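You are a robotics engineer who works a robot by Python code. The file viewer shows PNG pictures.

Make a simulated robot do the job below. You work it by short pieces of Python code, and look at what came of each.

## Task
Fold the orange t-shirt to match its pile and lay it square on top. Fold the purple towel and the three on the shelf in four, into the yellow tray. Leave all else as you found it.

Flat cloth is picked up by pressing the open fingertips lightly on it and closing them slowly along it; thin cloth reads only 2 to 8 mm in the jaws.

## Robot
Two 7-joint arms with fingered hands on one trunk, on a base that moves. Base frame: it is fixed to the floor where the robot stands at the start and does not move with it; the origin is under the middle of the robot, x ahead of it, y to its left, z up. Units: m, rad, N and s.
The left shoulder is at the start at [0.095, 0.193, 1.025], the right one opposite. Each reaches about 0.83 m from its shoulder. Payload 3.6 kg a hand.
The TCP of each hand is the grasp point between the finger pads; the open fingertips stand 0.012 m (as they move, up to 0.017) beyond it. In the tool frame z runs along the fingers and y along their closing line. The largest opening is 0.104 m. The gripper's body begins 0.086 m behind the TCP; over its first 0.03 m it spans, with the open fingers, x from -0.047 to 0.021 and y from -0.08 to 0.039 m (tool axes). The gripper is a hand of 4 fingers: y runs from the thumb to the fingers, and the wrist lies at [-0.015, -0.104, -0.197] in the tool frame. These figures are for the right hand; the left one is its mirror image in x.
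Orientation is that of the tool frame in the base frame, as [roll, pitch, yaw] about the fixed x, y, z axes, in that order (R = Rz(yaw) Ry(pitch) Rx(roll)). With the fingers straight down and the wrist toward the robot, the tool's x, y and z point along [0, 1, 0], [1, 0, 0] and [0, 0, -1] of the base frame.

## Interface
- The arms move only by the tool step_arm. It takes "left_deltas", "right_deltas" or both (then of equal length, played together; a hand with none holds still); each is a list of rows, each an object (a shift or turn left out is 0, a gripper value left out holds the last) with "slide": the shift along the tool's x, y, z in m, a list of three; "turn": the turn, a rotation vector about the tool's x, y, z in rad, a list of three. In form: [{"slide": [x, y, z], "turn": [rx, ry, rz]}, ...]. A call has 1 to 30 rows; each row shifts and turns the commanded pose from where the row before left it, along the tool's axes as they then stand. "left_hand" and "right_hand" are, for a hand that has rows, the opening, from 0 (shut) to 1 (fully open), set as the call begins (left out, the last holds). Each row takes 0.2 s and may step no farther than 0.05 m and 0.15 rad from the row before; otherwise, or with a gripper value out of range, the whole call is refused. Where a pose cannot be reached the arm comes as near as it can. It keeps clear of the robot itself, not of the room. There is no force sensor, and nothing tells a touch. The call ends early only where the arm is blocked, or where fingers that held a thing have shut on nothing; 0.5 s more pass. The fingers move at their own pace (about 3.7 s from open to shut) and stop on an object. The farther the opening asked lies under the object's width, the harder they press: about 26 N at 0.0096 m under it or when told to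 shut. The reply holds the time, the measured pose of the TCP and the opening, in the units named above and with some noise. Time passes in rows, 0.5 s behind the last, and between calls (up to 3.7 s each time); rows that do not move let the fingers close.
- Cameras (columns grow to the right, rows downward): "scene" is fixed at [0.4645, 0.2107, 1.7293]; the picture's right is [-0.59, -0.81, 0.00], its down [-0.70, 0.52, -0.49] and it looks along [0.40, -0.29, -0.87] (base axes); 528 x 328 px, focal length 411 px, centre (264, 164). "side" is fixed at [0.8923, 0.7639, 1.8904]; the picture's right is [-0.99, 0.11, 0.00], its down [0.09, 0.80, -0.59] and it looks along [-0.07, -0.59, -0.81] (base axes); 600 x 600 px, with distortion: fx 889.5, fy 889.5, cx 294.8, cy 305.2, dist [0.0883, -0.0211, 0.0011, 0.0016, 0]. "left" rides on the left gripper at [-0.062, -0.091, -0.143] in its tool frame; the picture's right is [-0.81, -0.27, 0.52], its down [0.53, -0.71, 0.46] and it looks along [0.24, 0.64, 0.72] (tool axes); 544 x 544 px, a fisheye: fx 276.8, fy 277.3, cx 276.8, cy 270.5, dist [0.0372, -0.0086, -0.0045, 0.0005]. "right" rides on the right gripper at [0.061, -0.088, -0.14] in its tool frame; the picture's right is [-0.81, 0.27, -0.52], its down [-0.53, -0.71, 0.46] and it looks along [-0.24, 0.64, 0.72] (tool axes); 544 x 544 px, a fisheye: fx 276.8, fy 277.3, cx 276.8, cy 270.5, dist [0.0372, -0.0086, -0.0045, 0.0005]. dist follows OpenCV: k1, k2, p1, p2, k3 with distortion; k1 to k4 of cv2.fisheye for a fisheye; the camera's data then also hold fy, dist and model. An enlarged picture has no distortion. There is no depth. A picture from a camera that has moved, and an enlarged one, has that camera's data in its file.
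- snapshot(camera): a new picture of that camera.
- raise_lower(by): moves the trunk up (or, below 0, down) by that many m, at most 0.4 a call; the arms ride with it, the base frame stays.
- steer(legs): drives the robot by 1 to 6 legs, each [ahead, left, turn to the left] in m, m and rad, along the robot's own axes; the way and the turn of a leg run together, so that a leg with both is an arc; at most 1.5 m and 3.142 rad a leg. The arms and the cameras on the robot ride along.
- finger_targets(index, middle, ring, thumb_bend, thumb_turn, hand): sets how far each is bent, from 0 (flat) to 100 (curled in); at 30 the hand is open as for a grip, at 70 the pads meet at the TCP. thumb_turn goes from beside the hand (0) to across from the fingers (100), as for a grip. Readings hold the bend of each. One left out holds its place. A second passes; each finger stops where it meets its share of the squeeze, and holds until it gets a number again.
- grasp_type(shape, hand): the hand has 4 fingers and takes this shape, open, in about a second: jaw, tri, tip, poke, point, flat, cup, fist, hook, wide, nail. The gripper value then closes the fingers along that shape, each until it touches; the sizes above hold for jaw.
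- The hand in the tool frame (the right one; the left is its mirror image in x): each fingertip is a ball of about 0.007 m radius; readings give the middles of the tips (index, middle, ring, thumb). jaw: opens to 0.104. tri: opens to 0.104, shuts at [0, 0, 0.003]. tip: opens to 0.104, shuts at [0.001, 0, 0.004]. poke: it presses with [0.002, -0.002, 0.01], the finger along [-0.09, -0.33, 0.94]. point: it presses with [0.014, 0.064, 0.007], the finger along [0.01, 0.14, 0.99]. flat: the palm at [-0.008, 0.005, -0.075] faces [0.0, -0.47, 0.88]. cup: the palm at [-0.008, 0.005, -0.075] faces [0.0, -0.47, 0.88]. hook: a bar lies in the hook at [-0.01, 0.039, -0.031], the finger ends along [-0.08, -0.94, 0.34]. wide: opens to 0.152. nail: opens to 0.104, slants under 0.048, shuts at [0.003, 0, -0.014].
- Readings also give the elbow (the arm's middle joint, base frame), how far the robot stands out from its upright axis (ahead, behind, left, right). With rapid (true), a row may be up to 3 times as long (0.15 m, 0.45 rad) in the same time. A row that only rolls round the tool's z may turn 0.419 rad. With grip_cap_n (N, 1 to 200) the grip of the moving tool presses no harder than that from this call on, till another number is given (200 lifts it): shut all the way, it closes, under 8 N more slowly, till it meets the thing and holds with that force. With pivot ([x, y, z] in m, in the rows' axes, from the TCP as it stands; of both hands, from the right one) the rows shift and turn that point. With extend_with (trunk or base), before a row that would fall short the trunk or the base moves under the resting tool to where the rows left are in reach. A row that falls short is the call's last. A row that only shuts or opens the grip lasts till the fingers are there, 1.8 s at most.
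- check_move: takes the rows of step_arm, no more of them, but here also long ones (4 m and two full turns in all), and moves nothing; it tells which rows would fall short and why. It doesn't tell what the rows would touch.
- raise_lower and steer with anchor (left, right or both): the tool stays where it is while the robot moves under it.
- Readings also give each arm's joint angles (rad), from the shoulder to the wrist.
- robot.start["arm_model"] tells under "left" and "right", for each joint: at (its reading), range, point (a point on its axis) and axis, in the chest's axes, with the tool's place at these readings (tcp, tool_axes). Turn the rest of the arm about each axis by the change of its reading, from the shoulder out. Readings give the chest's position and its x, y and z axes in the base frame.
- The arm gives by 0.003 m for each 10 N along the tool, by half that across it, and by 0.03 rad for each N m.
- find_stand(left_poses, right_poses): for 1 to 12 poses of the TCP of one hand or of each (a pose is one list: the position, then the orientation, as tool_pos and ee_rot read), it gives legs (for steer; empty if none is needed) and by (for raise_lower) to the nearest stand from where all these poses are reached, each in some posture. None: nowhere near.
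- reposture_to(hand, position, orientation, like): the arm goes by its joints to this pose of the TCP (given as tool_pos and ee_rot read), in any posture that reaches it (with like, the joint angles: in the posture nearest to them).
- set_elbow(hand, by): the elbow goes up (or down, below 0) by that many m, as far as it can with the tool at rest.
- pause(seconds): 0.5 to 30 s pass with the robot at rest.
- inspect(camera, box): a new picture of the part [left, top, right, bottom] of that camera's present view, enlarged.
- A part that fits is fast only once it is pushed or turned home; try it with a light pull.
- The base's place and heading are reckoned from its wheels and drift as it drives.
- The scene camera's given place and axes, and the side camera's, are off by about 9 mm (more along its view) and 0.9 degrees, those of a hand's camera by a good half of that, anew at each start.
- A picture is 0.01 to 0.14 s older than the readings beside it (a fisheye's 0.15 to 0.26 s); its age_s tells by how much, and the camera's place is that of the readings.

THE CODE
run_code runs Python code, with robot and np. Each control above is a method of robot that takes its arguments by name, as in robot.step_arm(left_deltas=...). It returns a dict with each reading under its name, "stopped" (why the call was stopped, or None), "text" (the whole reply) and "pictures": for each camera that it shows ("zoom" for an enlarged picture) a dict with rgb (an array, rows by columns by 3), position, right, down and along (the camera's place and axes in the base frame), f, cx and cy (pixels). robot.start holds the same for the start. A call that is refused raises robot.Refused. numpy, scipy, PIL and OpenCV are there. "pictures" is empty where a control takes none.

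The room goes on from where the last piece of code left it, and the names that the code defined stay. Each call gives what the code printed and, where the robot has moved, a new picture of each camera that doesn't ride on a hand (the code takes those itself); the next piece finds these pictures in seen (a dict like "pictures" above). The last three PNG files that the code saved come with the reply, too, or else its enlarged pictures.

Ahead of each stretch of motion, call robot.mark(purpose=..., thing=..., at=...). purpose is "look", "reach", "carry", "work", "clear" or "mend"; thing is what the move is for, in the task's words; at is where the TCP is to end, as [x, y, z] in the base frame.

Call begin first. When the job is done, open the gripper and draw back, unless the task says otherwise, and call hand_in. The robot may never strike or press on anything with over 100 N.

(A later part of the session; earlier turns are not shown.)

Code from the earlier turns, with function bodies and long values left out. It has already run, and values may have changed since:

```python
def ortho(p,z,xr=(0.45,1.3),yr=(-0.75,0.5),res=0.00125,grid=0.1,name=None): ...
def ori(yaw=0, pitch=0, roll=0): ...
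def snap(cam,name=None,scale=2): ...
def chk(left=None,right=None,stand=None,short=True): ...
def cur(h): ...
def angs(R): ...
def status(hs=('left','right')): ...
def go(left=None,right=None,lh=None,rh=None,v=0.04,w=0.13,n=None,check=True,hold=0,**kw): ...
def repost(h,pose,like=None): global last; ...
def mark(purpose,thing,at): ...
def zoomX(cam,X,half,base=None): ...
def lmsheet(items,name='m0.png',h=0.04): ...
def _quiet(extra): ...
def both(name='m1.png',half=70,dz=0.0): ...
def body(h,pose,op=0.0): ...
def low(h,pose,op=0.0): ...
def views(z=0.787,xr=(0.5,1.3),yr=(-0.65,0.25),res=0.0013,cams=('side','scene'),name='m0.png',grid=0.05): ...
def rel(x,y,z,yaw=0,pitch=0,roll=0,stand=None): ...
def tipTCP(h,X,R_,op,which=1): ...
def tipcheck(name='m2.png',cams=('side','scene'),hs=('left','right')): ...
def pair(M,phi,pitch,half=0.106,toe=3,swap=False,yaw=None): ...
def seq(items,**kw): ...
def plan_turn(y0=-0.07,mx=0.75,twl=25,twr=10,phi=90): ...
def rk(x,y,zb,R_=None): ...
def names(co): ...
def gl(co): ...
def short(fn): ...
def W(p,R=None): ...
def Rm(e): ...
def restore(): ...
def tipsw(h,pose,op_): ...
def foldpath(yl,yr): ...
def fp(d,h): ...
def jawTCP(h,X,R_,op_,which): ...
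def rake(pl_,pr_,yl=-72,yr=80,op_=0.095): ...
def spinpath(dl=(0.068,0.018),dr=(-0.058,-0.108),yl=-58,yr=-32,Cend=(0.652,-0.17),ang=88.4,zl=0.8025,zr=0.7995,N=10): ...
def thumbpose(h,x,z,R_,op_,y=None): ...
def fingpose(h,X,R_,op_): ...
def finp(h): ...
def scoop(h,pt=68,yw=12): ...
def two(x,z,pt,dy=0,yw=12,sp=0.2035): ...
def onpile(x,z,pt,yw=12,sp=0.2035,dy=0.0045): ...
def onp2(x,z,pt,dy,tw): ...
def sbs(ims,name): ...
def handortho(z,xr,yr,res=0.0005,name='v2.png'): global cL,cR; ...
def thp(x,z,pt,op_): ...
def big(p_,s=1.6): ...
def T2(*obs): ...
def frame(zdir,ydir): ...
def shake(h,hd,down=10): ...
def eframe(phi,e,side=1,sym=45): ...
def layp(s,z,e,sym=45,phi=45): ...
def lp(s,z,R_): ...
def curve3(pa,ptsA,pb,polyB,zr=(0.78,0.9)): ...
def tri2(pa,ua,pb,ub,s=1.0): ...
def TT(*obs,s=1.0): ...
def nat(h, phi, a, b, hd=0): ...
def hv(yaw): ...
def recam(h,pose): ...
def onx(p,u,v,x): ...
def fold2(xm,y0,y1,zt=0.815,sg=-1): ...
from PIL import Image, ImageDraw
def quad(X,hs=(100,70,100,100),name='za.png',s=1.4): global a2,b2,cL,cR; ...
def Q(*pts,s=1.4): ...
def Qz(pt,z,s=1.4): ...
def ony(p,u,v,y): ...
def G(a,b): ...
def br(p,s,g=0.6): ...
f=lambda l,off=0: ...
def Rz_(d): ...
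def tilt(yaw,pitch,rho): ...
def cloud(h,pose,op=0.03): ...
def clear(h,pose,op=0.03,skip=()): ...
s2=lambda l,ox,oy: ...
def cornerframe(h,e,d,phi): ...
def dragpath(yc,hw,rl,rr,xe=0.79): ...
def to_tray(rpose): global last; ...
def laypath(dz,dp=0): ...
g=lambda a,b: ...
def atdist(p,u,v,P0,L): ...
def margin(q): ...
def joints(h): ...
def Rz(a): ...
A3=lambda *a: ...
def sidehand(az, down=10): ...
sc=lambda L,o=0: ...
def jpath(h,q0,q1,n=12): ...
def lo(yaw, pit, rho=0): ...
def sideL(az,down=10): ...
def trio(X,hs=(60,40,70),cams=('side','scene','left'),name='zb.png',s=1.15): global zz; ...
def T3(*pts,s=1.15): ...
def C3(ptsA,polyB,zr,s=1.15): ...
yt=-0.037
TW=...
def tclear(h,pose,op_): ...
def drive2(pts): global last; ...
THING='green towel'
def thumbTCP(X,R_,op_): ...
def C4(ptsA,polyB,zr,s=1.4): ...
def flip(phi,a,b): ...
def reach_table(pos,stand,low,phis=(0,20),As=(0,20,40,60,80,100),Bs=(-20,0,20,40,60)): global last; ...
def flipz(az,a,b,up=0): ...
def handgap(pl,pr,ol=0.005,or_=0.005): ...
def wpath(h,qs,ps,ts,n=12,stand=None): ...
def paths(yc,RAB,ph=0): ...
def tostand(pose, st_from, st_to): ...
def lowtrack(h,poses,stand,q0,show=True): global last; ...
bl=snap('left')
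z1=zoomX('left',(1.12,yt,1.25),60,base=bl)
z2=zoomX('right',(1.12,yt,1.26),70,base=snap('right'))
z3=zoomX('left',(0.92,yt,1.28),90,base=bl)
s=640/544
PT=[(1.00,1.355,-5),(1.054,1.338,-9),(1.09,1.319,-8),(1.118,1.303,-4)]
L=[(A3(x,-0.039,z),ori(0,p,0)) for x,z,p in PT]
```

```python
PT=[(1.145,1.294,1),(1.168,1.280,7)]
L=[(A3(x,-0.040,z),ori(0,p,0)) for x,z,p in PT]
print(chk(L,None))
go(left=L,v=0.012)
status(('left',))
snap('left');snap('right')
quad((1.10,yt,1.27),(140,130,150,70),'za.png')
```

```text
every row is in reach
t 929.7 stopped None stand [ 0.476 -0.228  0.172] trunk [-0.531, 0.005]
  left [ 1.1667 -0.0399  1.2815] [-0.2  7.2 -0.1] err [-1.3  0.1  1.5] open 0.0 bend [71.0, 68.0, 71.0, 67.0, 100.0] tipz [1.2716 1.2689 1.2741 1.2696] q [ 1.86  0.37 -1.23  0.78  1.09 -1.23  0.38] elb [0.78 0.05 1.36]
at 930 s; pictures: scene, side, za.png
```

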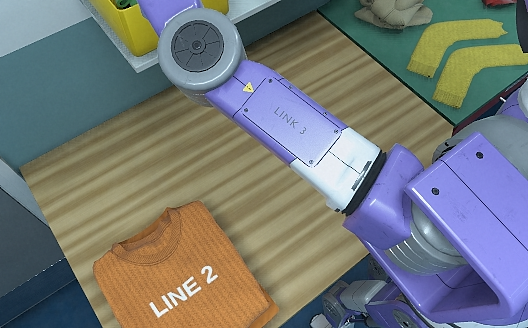

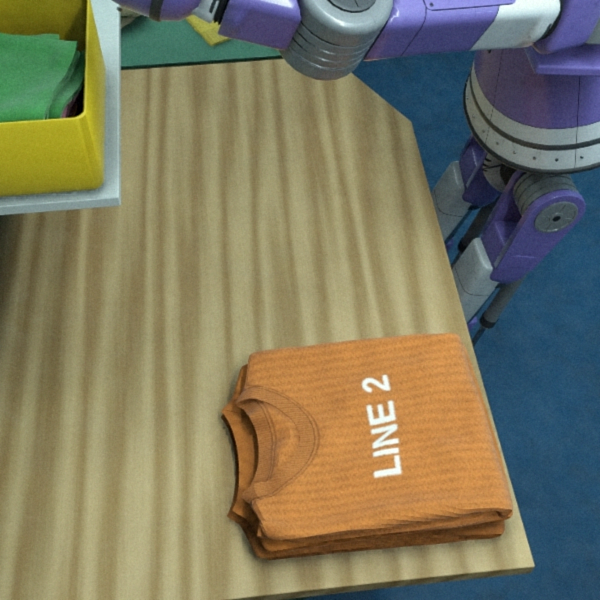

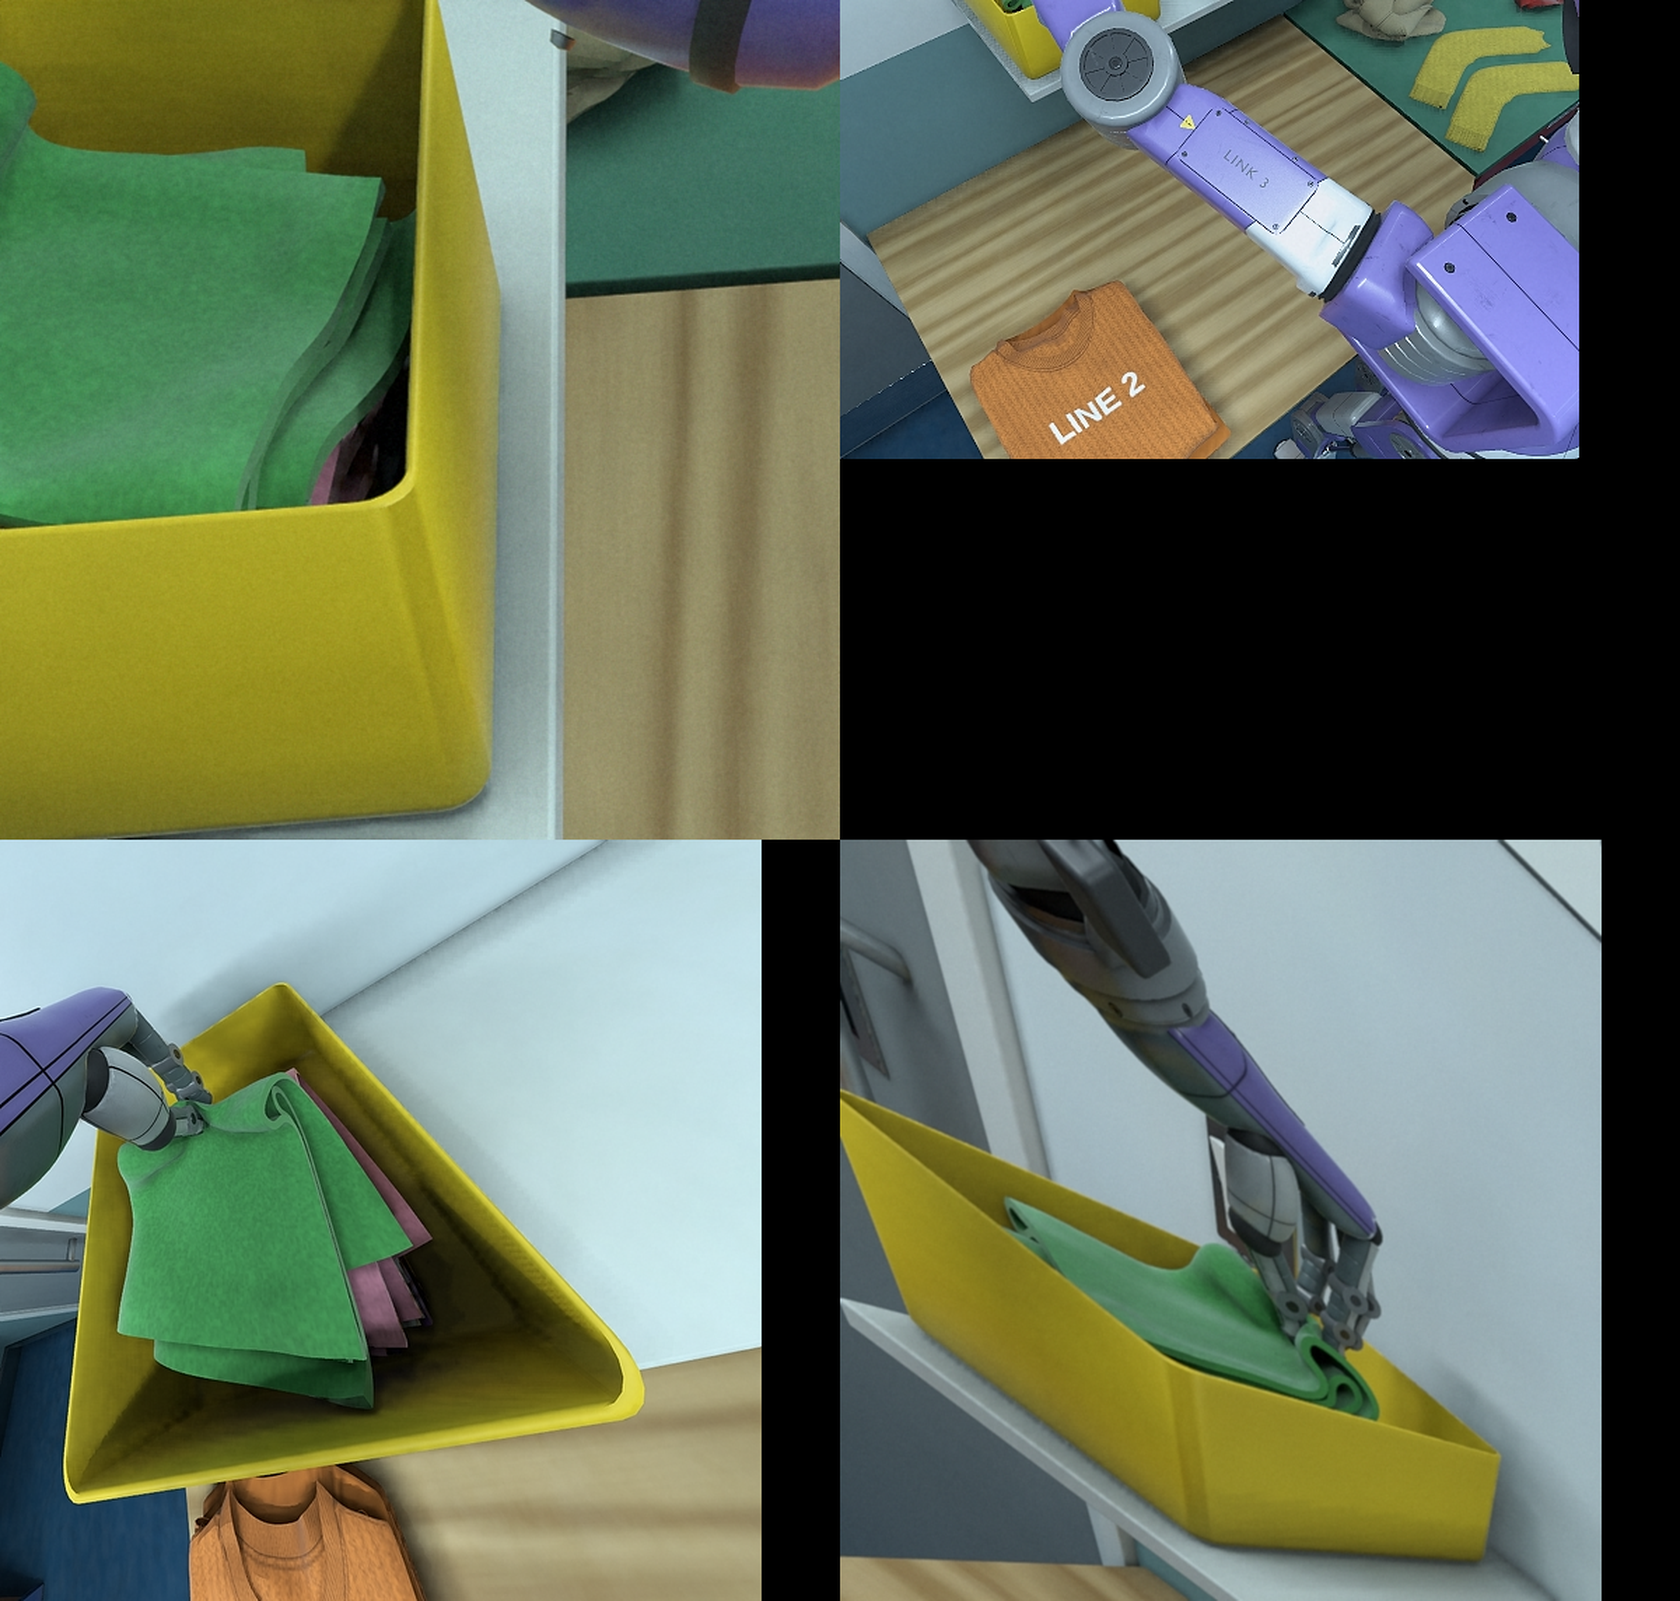

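```python
c1=Q((382,180),(365,1357)); c3=Q((412,214),(373,1408)); c4=Q((303,151),(412,1250))
print('spine-side front corner top',Q((240,512),(118,1333),(1008,1198)), 'second',Qz((155,1360),1.25))
print('ridge right',Q((283,1072),(1335,1352)))
bl=snap('left'); o_=ortho(bl,1.255,(1.0,1.25),(-0.165,0.085),0.00025,0.02,name='zb.png')
```

```text
(array([ 1.0432, -0.0733,  1.2574]), array([2.9, 2.9]))
(array([ 1.0339, -0.0667,  1.2524]), array([5.4, 5.4]))
(array([ 1.0672, -0.1086,  1.2413]), array([3.9, 3.9]))
(array([1.072 , 0.0527, 1.2614]), array([2. , 2.4, 1.6]))
spine-side front corner top [1.072  0.0527 1.2614] second [1.0559 0.0342 1.25  ]
(array([ 1.1323, -0.1027,  1.2999]), array([5.3, 5.3]))
ridge right [ 1.1323 -0.1027  1.2999]
at 930 s; pictures: zb.png
```

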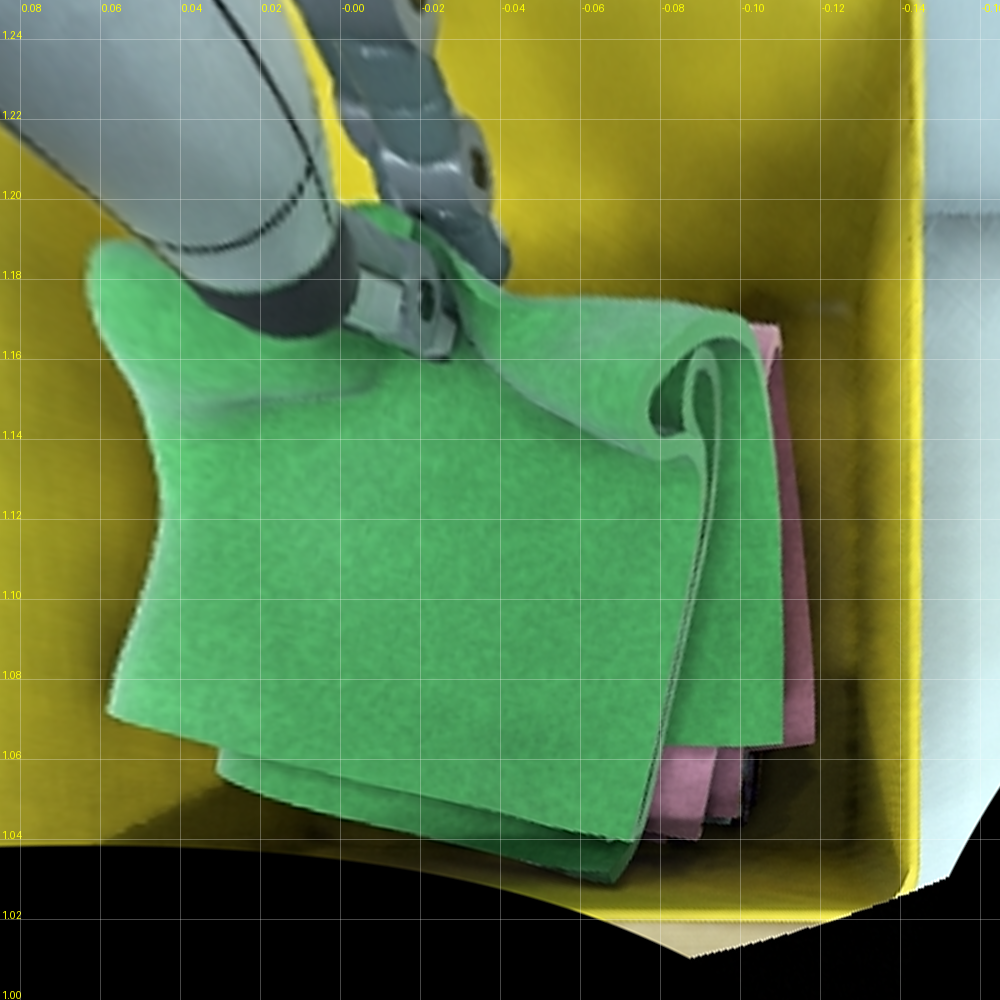

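```python
p_rel=(A3(1.170,-0.040,1.285),ori(0,7,0))
L=[(A3(1.166,-0.040,1.305),ori(0,8,0)),(A3(1.135,-0.038,1.325),ori(0,9,0))]
print(tclear('left',p_rel,0.035),chk([p_rel]+L,None))
mark('clear',THING,L[-1][0])
go(left=[p_rel],lh=0.33,n=7)
go(left=L,v=0.015)
status(('left',))
snap('left');snap('right')
quad((1.11,yt,1.27),(140,130,150,60),'za.png')
bl=snap('left'); o_=ortho(bl,1.255,(1.0,1.25),(-0.165,0.085),0.00025,0.02,name='zb.png')
```

```text
{'back': (0.021, 'index')} every row is in reach
t 933.5 stopped None stand [ 0.476 -0.228  0.172] trunk [-0.531, 0.005]
  left [ 1.1339 -0.0377  1.325 ] [-0.   9.2 -0.1] err [-1.1  0.3  0. ] open 0.0347 bend [57.0, 57.0, 57.0, 56.0, 100.0] tipz [1.3182 1.3176 1.3216 1.3112] q [ 1.9   0.48 -1.19  1.02  1.08 -1.34  0.49] elb [0.76 0.08 1.37]
at 933 s; pictures: scene, side, za.png, zb.png
```

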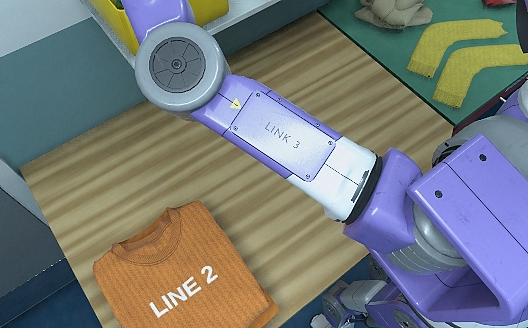

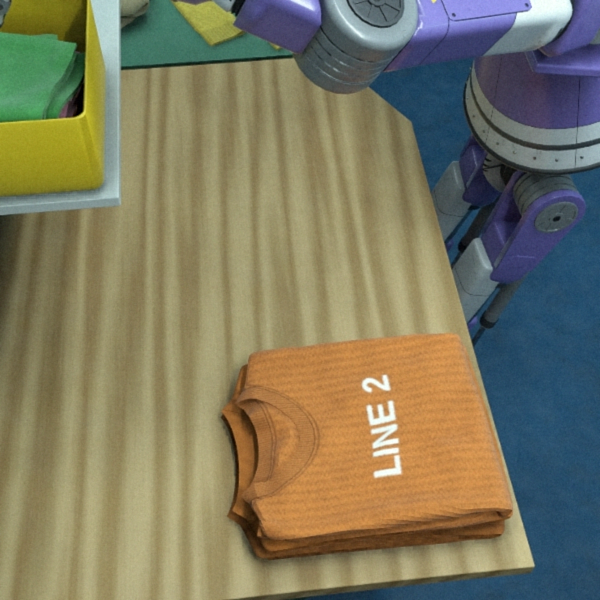

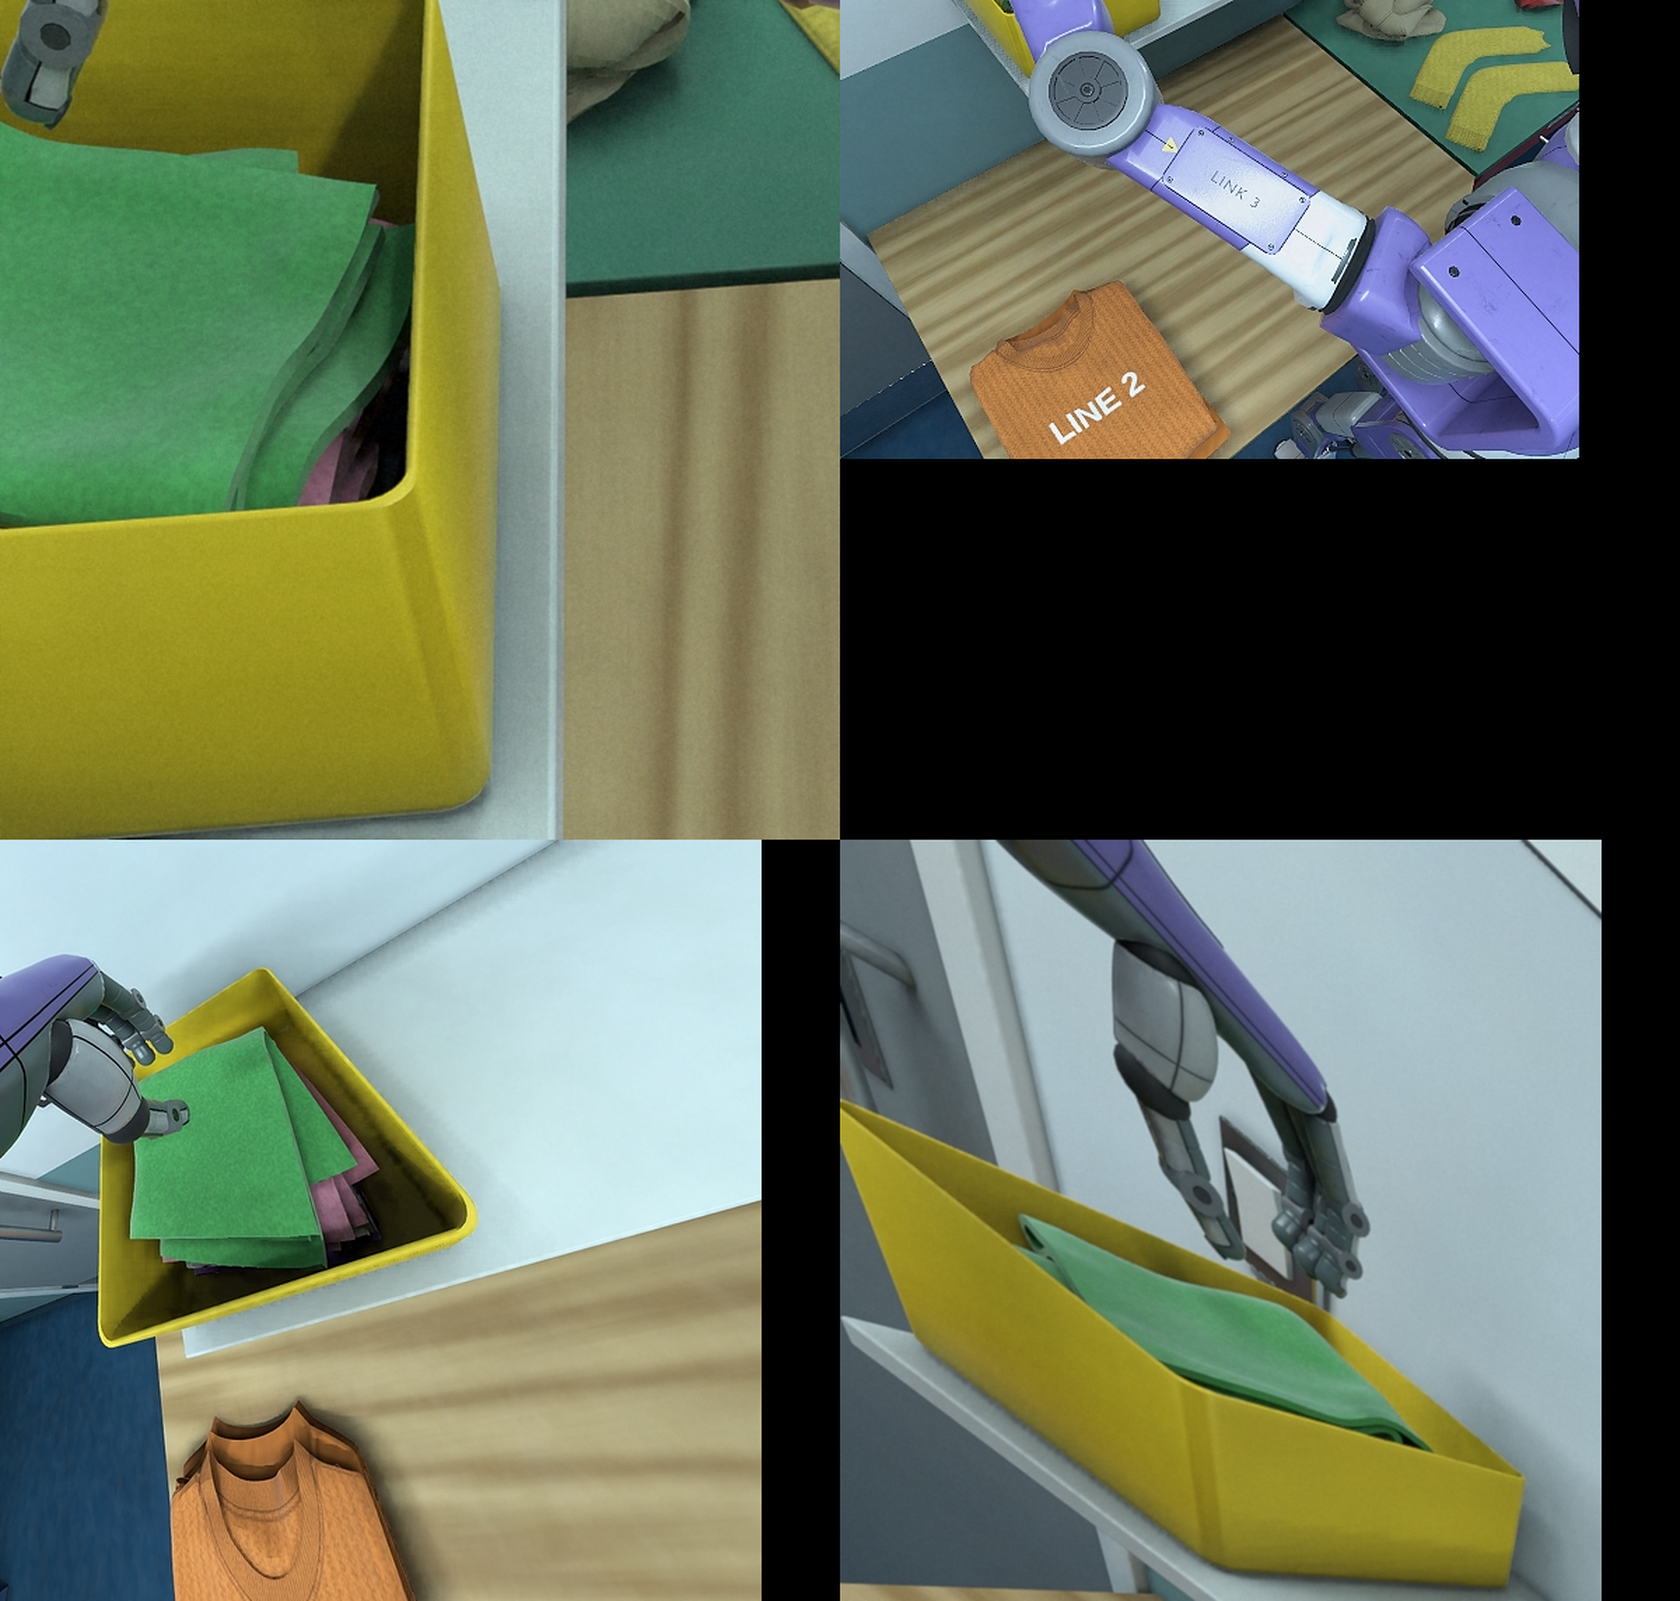

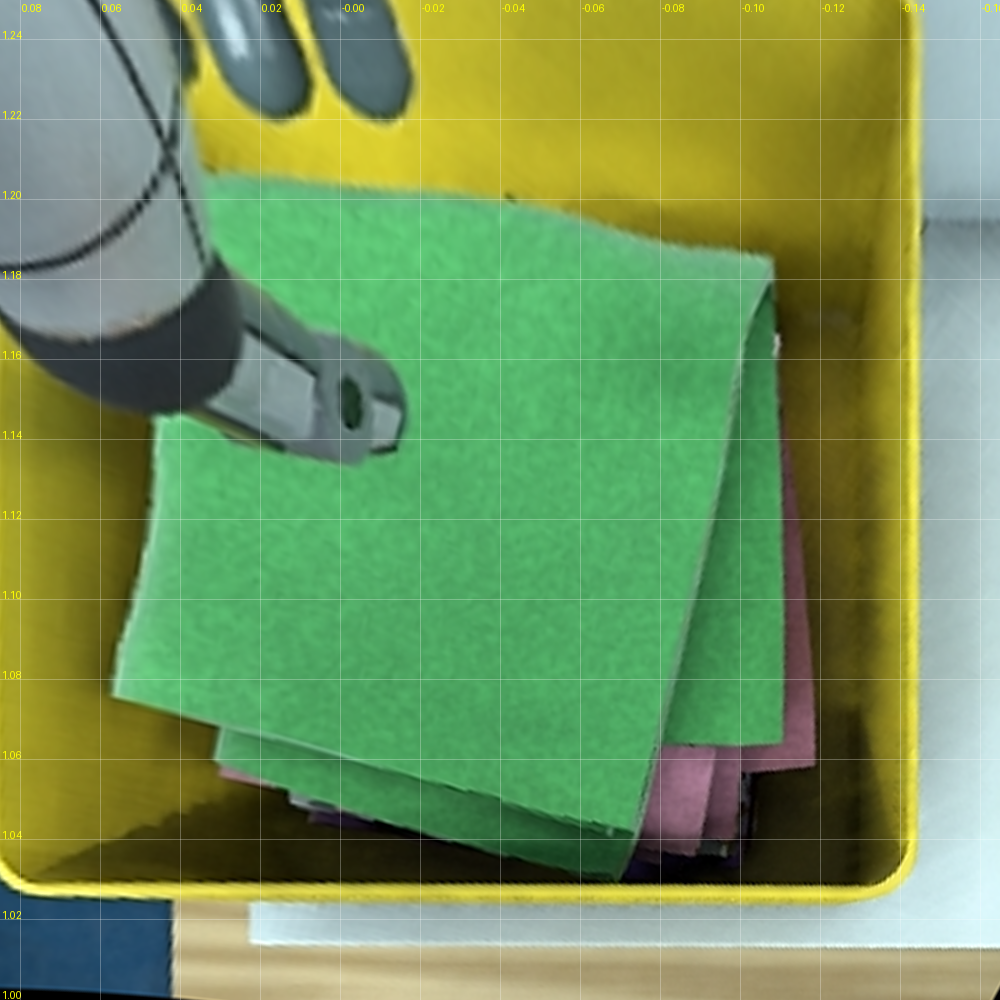

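```python
print('front edge'); C4([(375,186),(355,250),(325,310),(285,365),(255,420),(235,480)],[(320,1237),(280,1235),(230,1237),(180,1239),(131,1238)],(1.23,1.29))
print('right edge'); C4([(300,175),(200,157),(100,147),(30,135)],[(320,1237),(305,1180),(288,1120),(275,1070),(266,1035)],(1.23,1.29))
print('right edge (right cam)'); C4([(1230,1375),(1280,1393),(1330,1413),(1380,1418),(1420,1438)],[(320,1237),(305,1180),(288,1120),(275,1070),(266,1035)],(1.23,1.30))
print('left edge (right cam)'); C4([(1022,1215),(1080,1245),(1150,1275),(1220,1288),(1280,1310)],[(131,1238),(135,1200),(135,1150),(135,1100)],(1.23,1.30));
```

```text
front edge
(267.8571428571429, 132.85714285714286) [ 1.0454 -0.0581  1.2665] 0.1
(253.57142857142858, 178.57142857142858) [ 1.0505 -0.0393  1.262 ] 0.0
(232.14285714285717, 221.42857142857144) [ 1.0564 -0.0145  1.264 ] 0.0
(203.57142857142858, 260.7142857142857) [1.0633 0.0136 1.271 ] 0.0
(182.14285714285717, 300.0) [1.069  0.0339 1.272 ] 0.0
(167.85714285714286, 342.8571428571429) [1.0744 0.0469 1.2655] 1.7
right edge
(214.2857142857143, 125.00000000000001) [ 1.0677 -0.0804  1.2545] 0.4
(142.85714285714286, 112.14285714285715) [ 1.0929 -0.0864  1.2575] 0.2
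(71.42857142857143, 105.0) [ 1.1189 -0.0932  1.2575] 0.0
(21.42857142857143, 96.42857142857143) [ 1.1367 -0.098   1.259 ] 0.1
right edge (right cam)
(278.57142857142867, 382.1428571428572) [ 1.0758 -0.084   1.265 ] 0.1
(314.28571428571433, 395.0000000000001) [ 1.096  -0.0894  1.2655] 0.5
(350.0000000000001, 409.28571428571433) [ 1.1191 -0.0947  1.2645] 0.0
(385.7142857142858, 412.8571428571429) [ 1.1436 -0.1026  1.274 ] 0.4
(414.28571428571433, 427.1428571428571) [ 1.1665 -0.1085  1.271 ] 3.5
left edge (right cam)
(130.0, 267.8571428571429) [1.0725 0.0486 1.2635] 1.4
(171.42857142857144, 289.28571428571433) [1.0909 0.0451 1.261 ] 0.4
(221.42857142857144, 310.7142857142858) [1.1177 0.042  1.2605] 0.2
(271.42857142857144, 320.0000000000001) [1.1445 0.0294 1.273 ] 0.2
(314.28571428571433, 335.7142857142858) [1.1727 0.0227 1.2765] 2.8
at 933 s; pictures: none, as the robot has not moved
```

```python
piv=A3(1.17,-0.02,0); p0=A3(1.092,-0.028,1.2635)
def nud(th,dz=0): return (piv+Rz_(th)@(p0-piv)+A3(0,0,dz),ori(-8+th,-1,0))
L1=[nud(0,0.028),nud(0)]; L2=[nud(6),nud(12),nud(17)]
print([tclear('left',l,0.03) for l in L1+L2]); s_=chk(L1+L2,None); print(s_)
if s_.startswith('every'):
    mark('mend',THING,L2[-1][0])
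    go(left=L1,lh=0.29,v=0.014)
    go(left=L2,v=0.005,w=0.05)
    status(('left',))
    snap('left');snap('right')
    quad((1.10,yt,1.27),(140,130,150,60),'za.png')
    bl=snap('left'); o_=ortho(bl,1.255,(1.0,1.25),(-0.165,0.085),0.00025,0.02,name='zb.png')
```

```text
[{'front': (0.03, 'thumbIP')}, {'front': (0.015, 'thumbIP')}, {'front': (0.016, 'thumbIP')}, {'front': (0.018, 'thumbIP')}, {'front': (0.021, 'thumbIP')}]
every row is in reach
t 937.1 stopped None stand [ 0.476 -0.228  0.172] trunk [-0.531, 0.005]
  left [ 1.097  -0.0498  1.2639] [ 9.1 -1.  -0.2] err [-0.7  0.7  0.4] open 0.0311 bend [58.0, 59.0, 58.0, 58.0, 100.0] tipz [1.2522 1.2524 1.2564 1.2543] q [ 1.83  0.49 -1.24  1.15  1.07 -1.51  0.74] elb [0.77 0.09 1.35]
at 937 s; pictures: scene, side, za.png, zb.png
```

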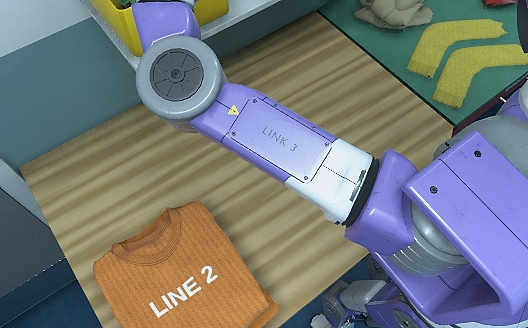

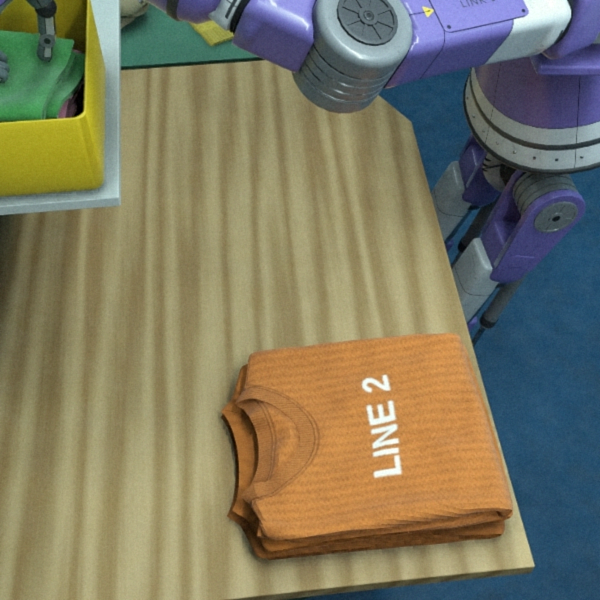

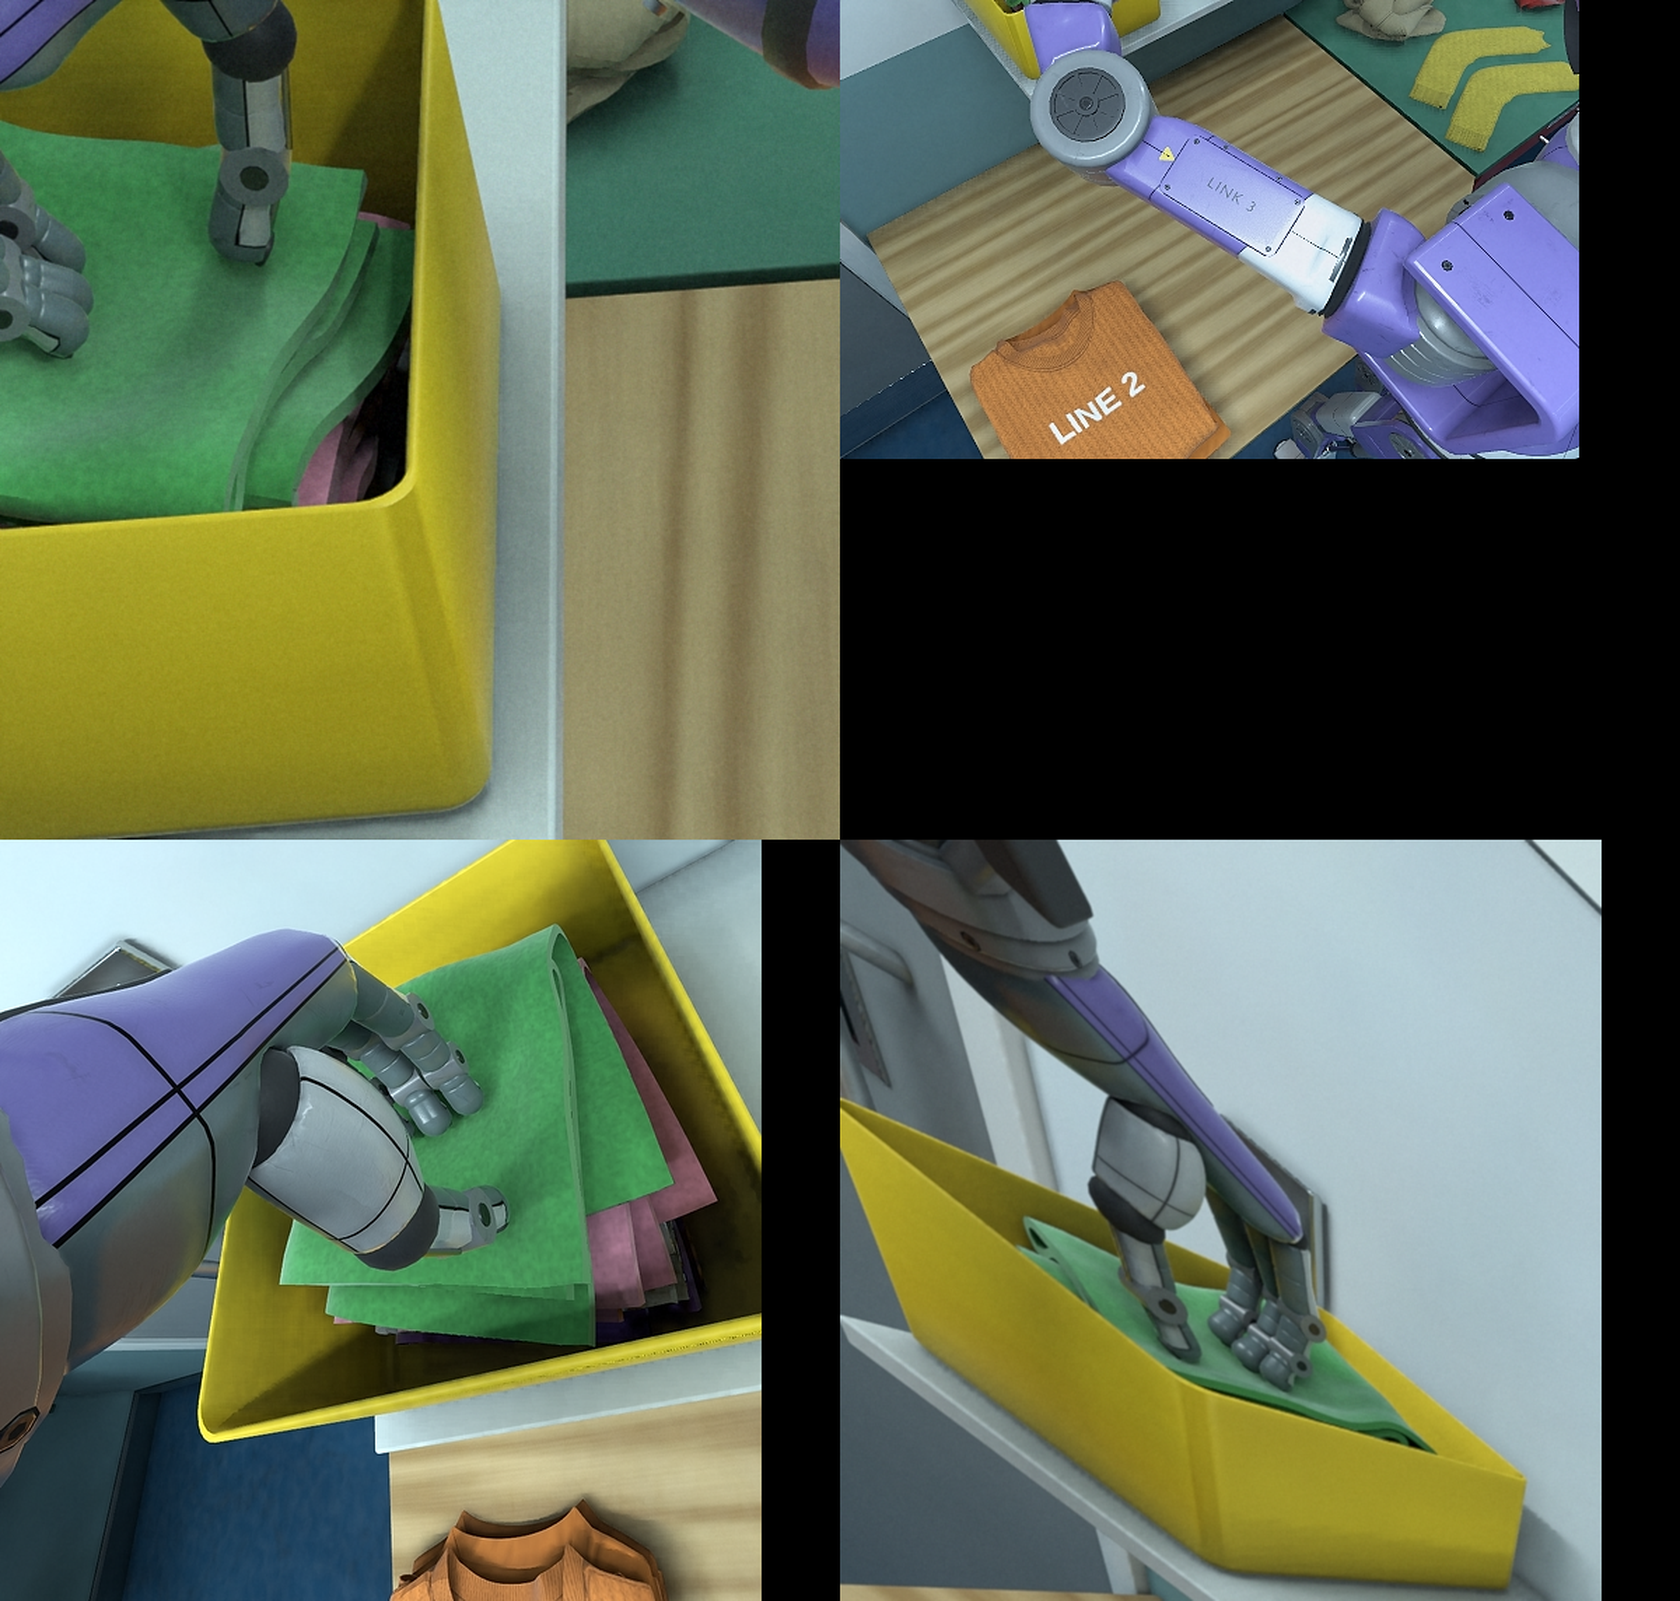

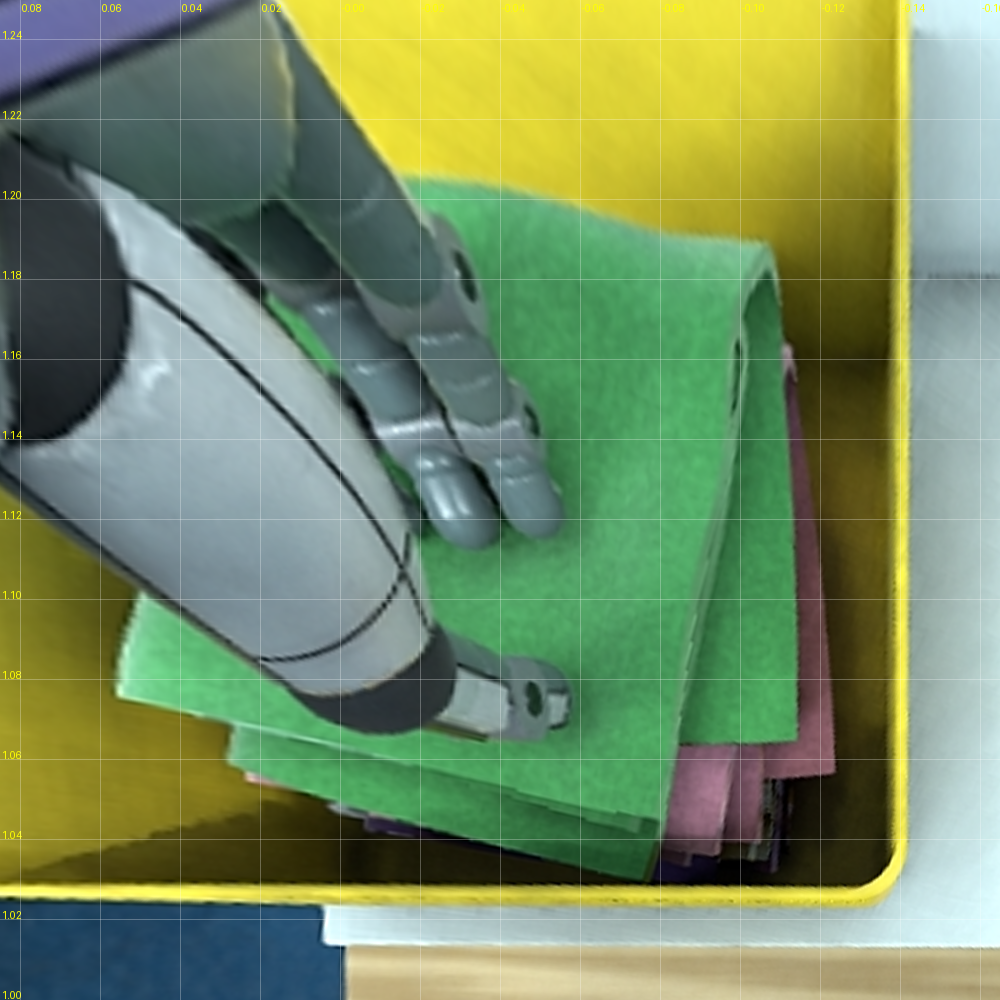

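```python
pa,Ra=cur('left')
pa=pa+A3(0,0,-0.008)
def nud2(th,dx=0): return (piv+Rz_(th)@(pa-piv)+A3(dx,0,0),ori(angs(Ra)[0]+th,-1,0))
L=[nud2(0),nud2(4,0.001),nud2(8,0.002)]
print([tclear('left',l,0.03) for l in L]); s_=chk(L,None); print(s_)
if s_.startswith('every'):
    mark('mend',THING,L[-1][0])
    go(left=L,v=0.004,w=0.04)
    status(('left',))
    snap('left');snap('right')
    quad((1.10,yt,1.27),(140,130,150,60),'za.png')
    bl=snap('left'); o_=ortho(bl,1.255,(1.0,1.25),(-0.165,0.085),0.00025,0.02,name='zb.png')
```

```text
[{'front': (0.017, 'thumbMP')}, {'front': (0.019, 'thumbMP')}, {'front': (0.022, 'thumbMP')}]
every row is in reach
t 939.1 stopped None stand [ 0.476 -0.228  0.172] trunk [-0.531, 0.005]
  left [ 1.1028 -0.0591  1.2563] [16.9 -0.9 -0.2] err [-1.9  1.1  0.8] open 0.0272 bend [58.0, 58.0, 58.0, 60.0, 100.0] tipz [1.2448 1.2448 1.2488 1.2467] q [ 1.83  0.44 -1.26  1.11  1.   -1.55  0.88] elb [0.77 0.07 1.35]
at 939 s; pictures: scene, side, za.png, zb.png
```

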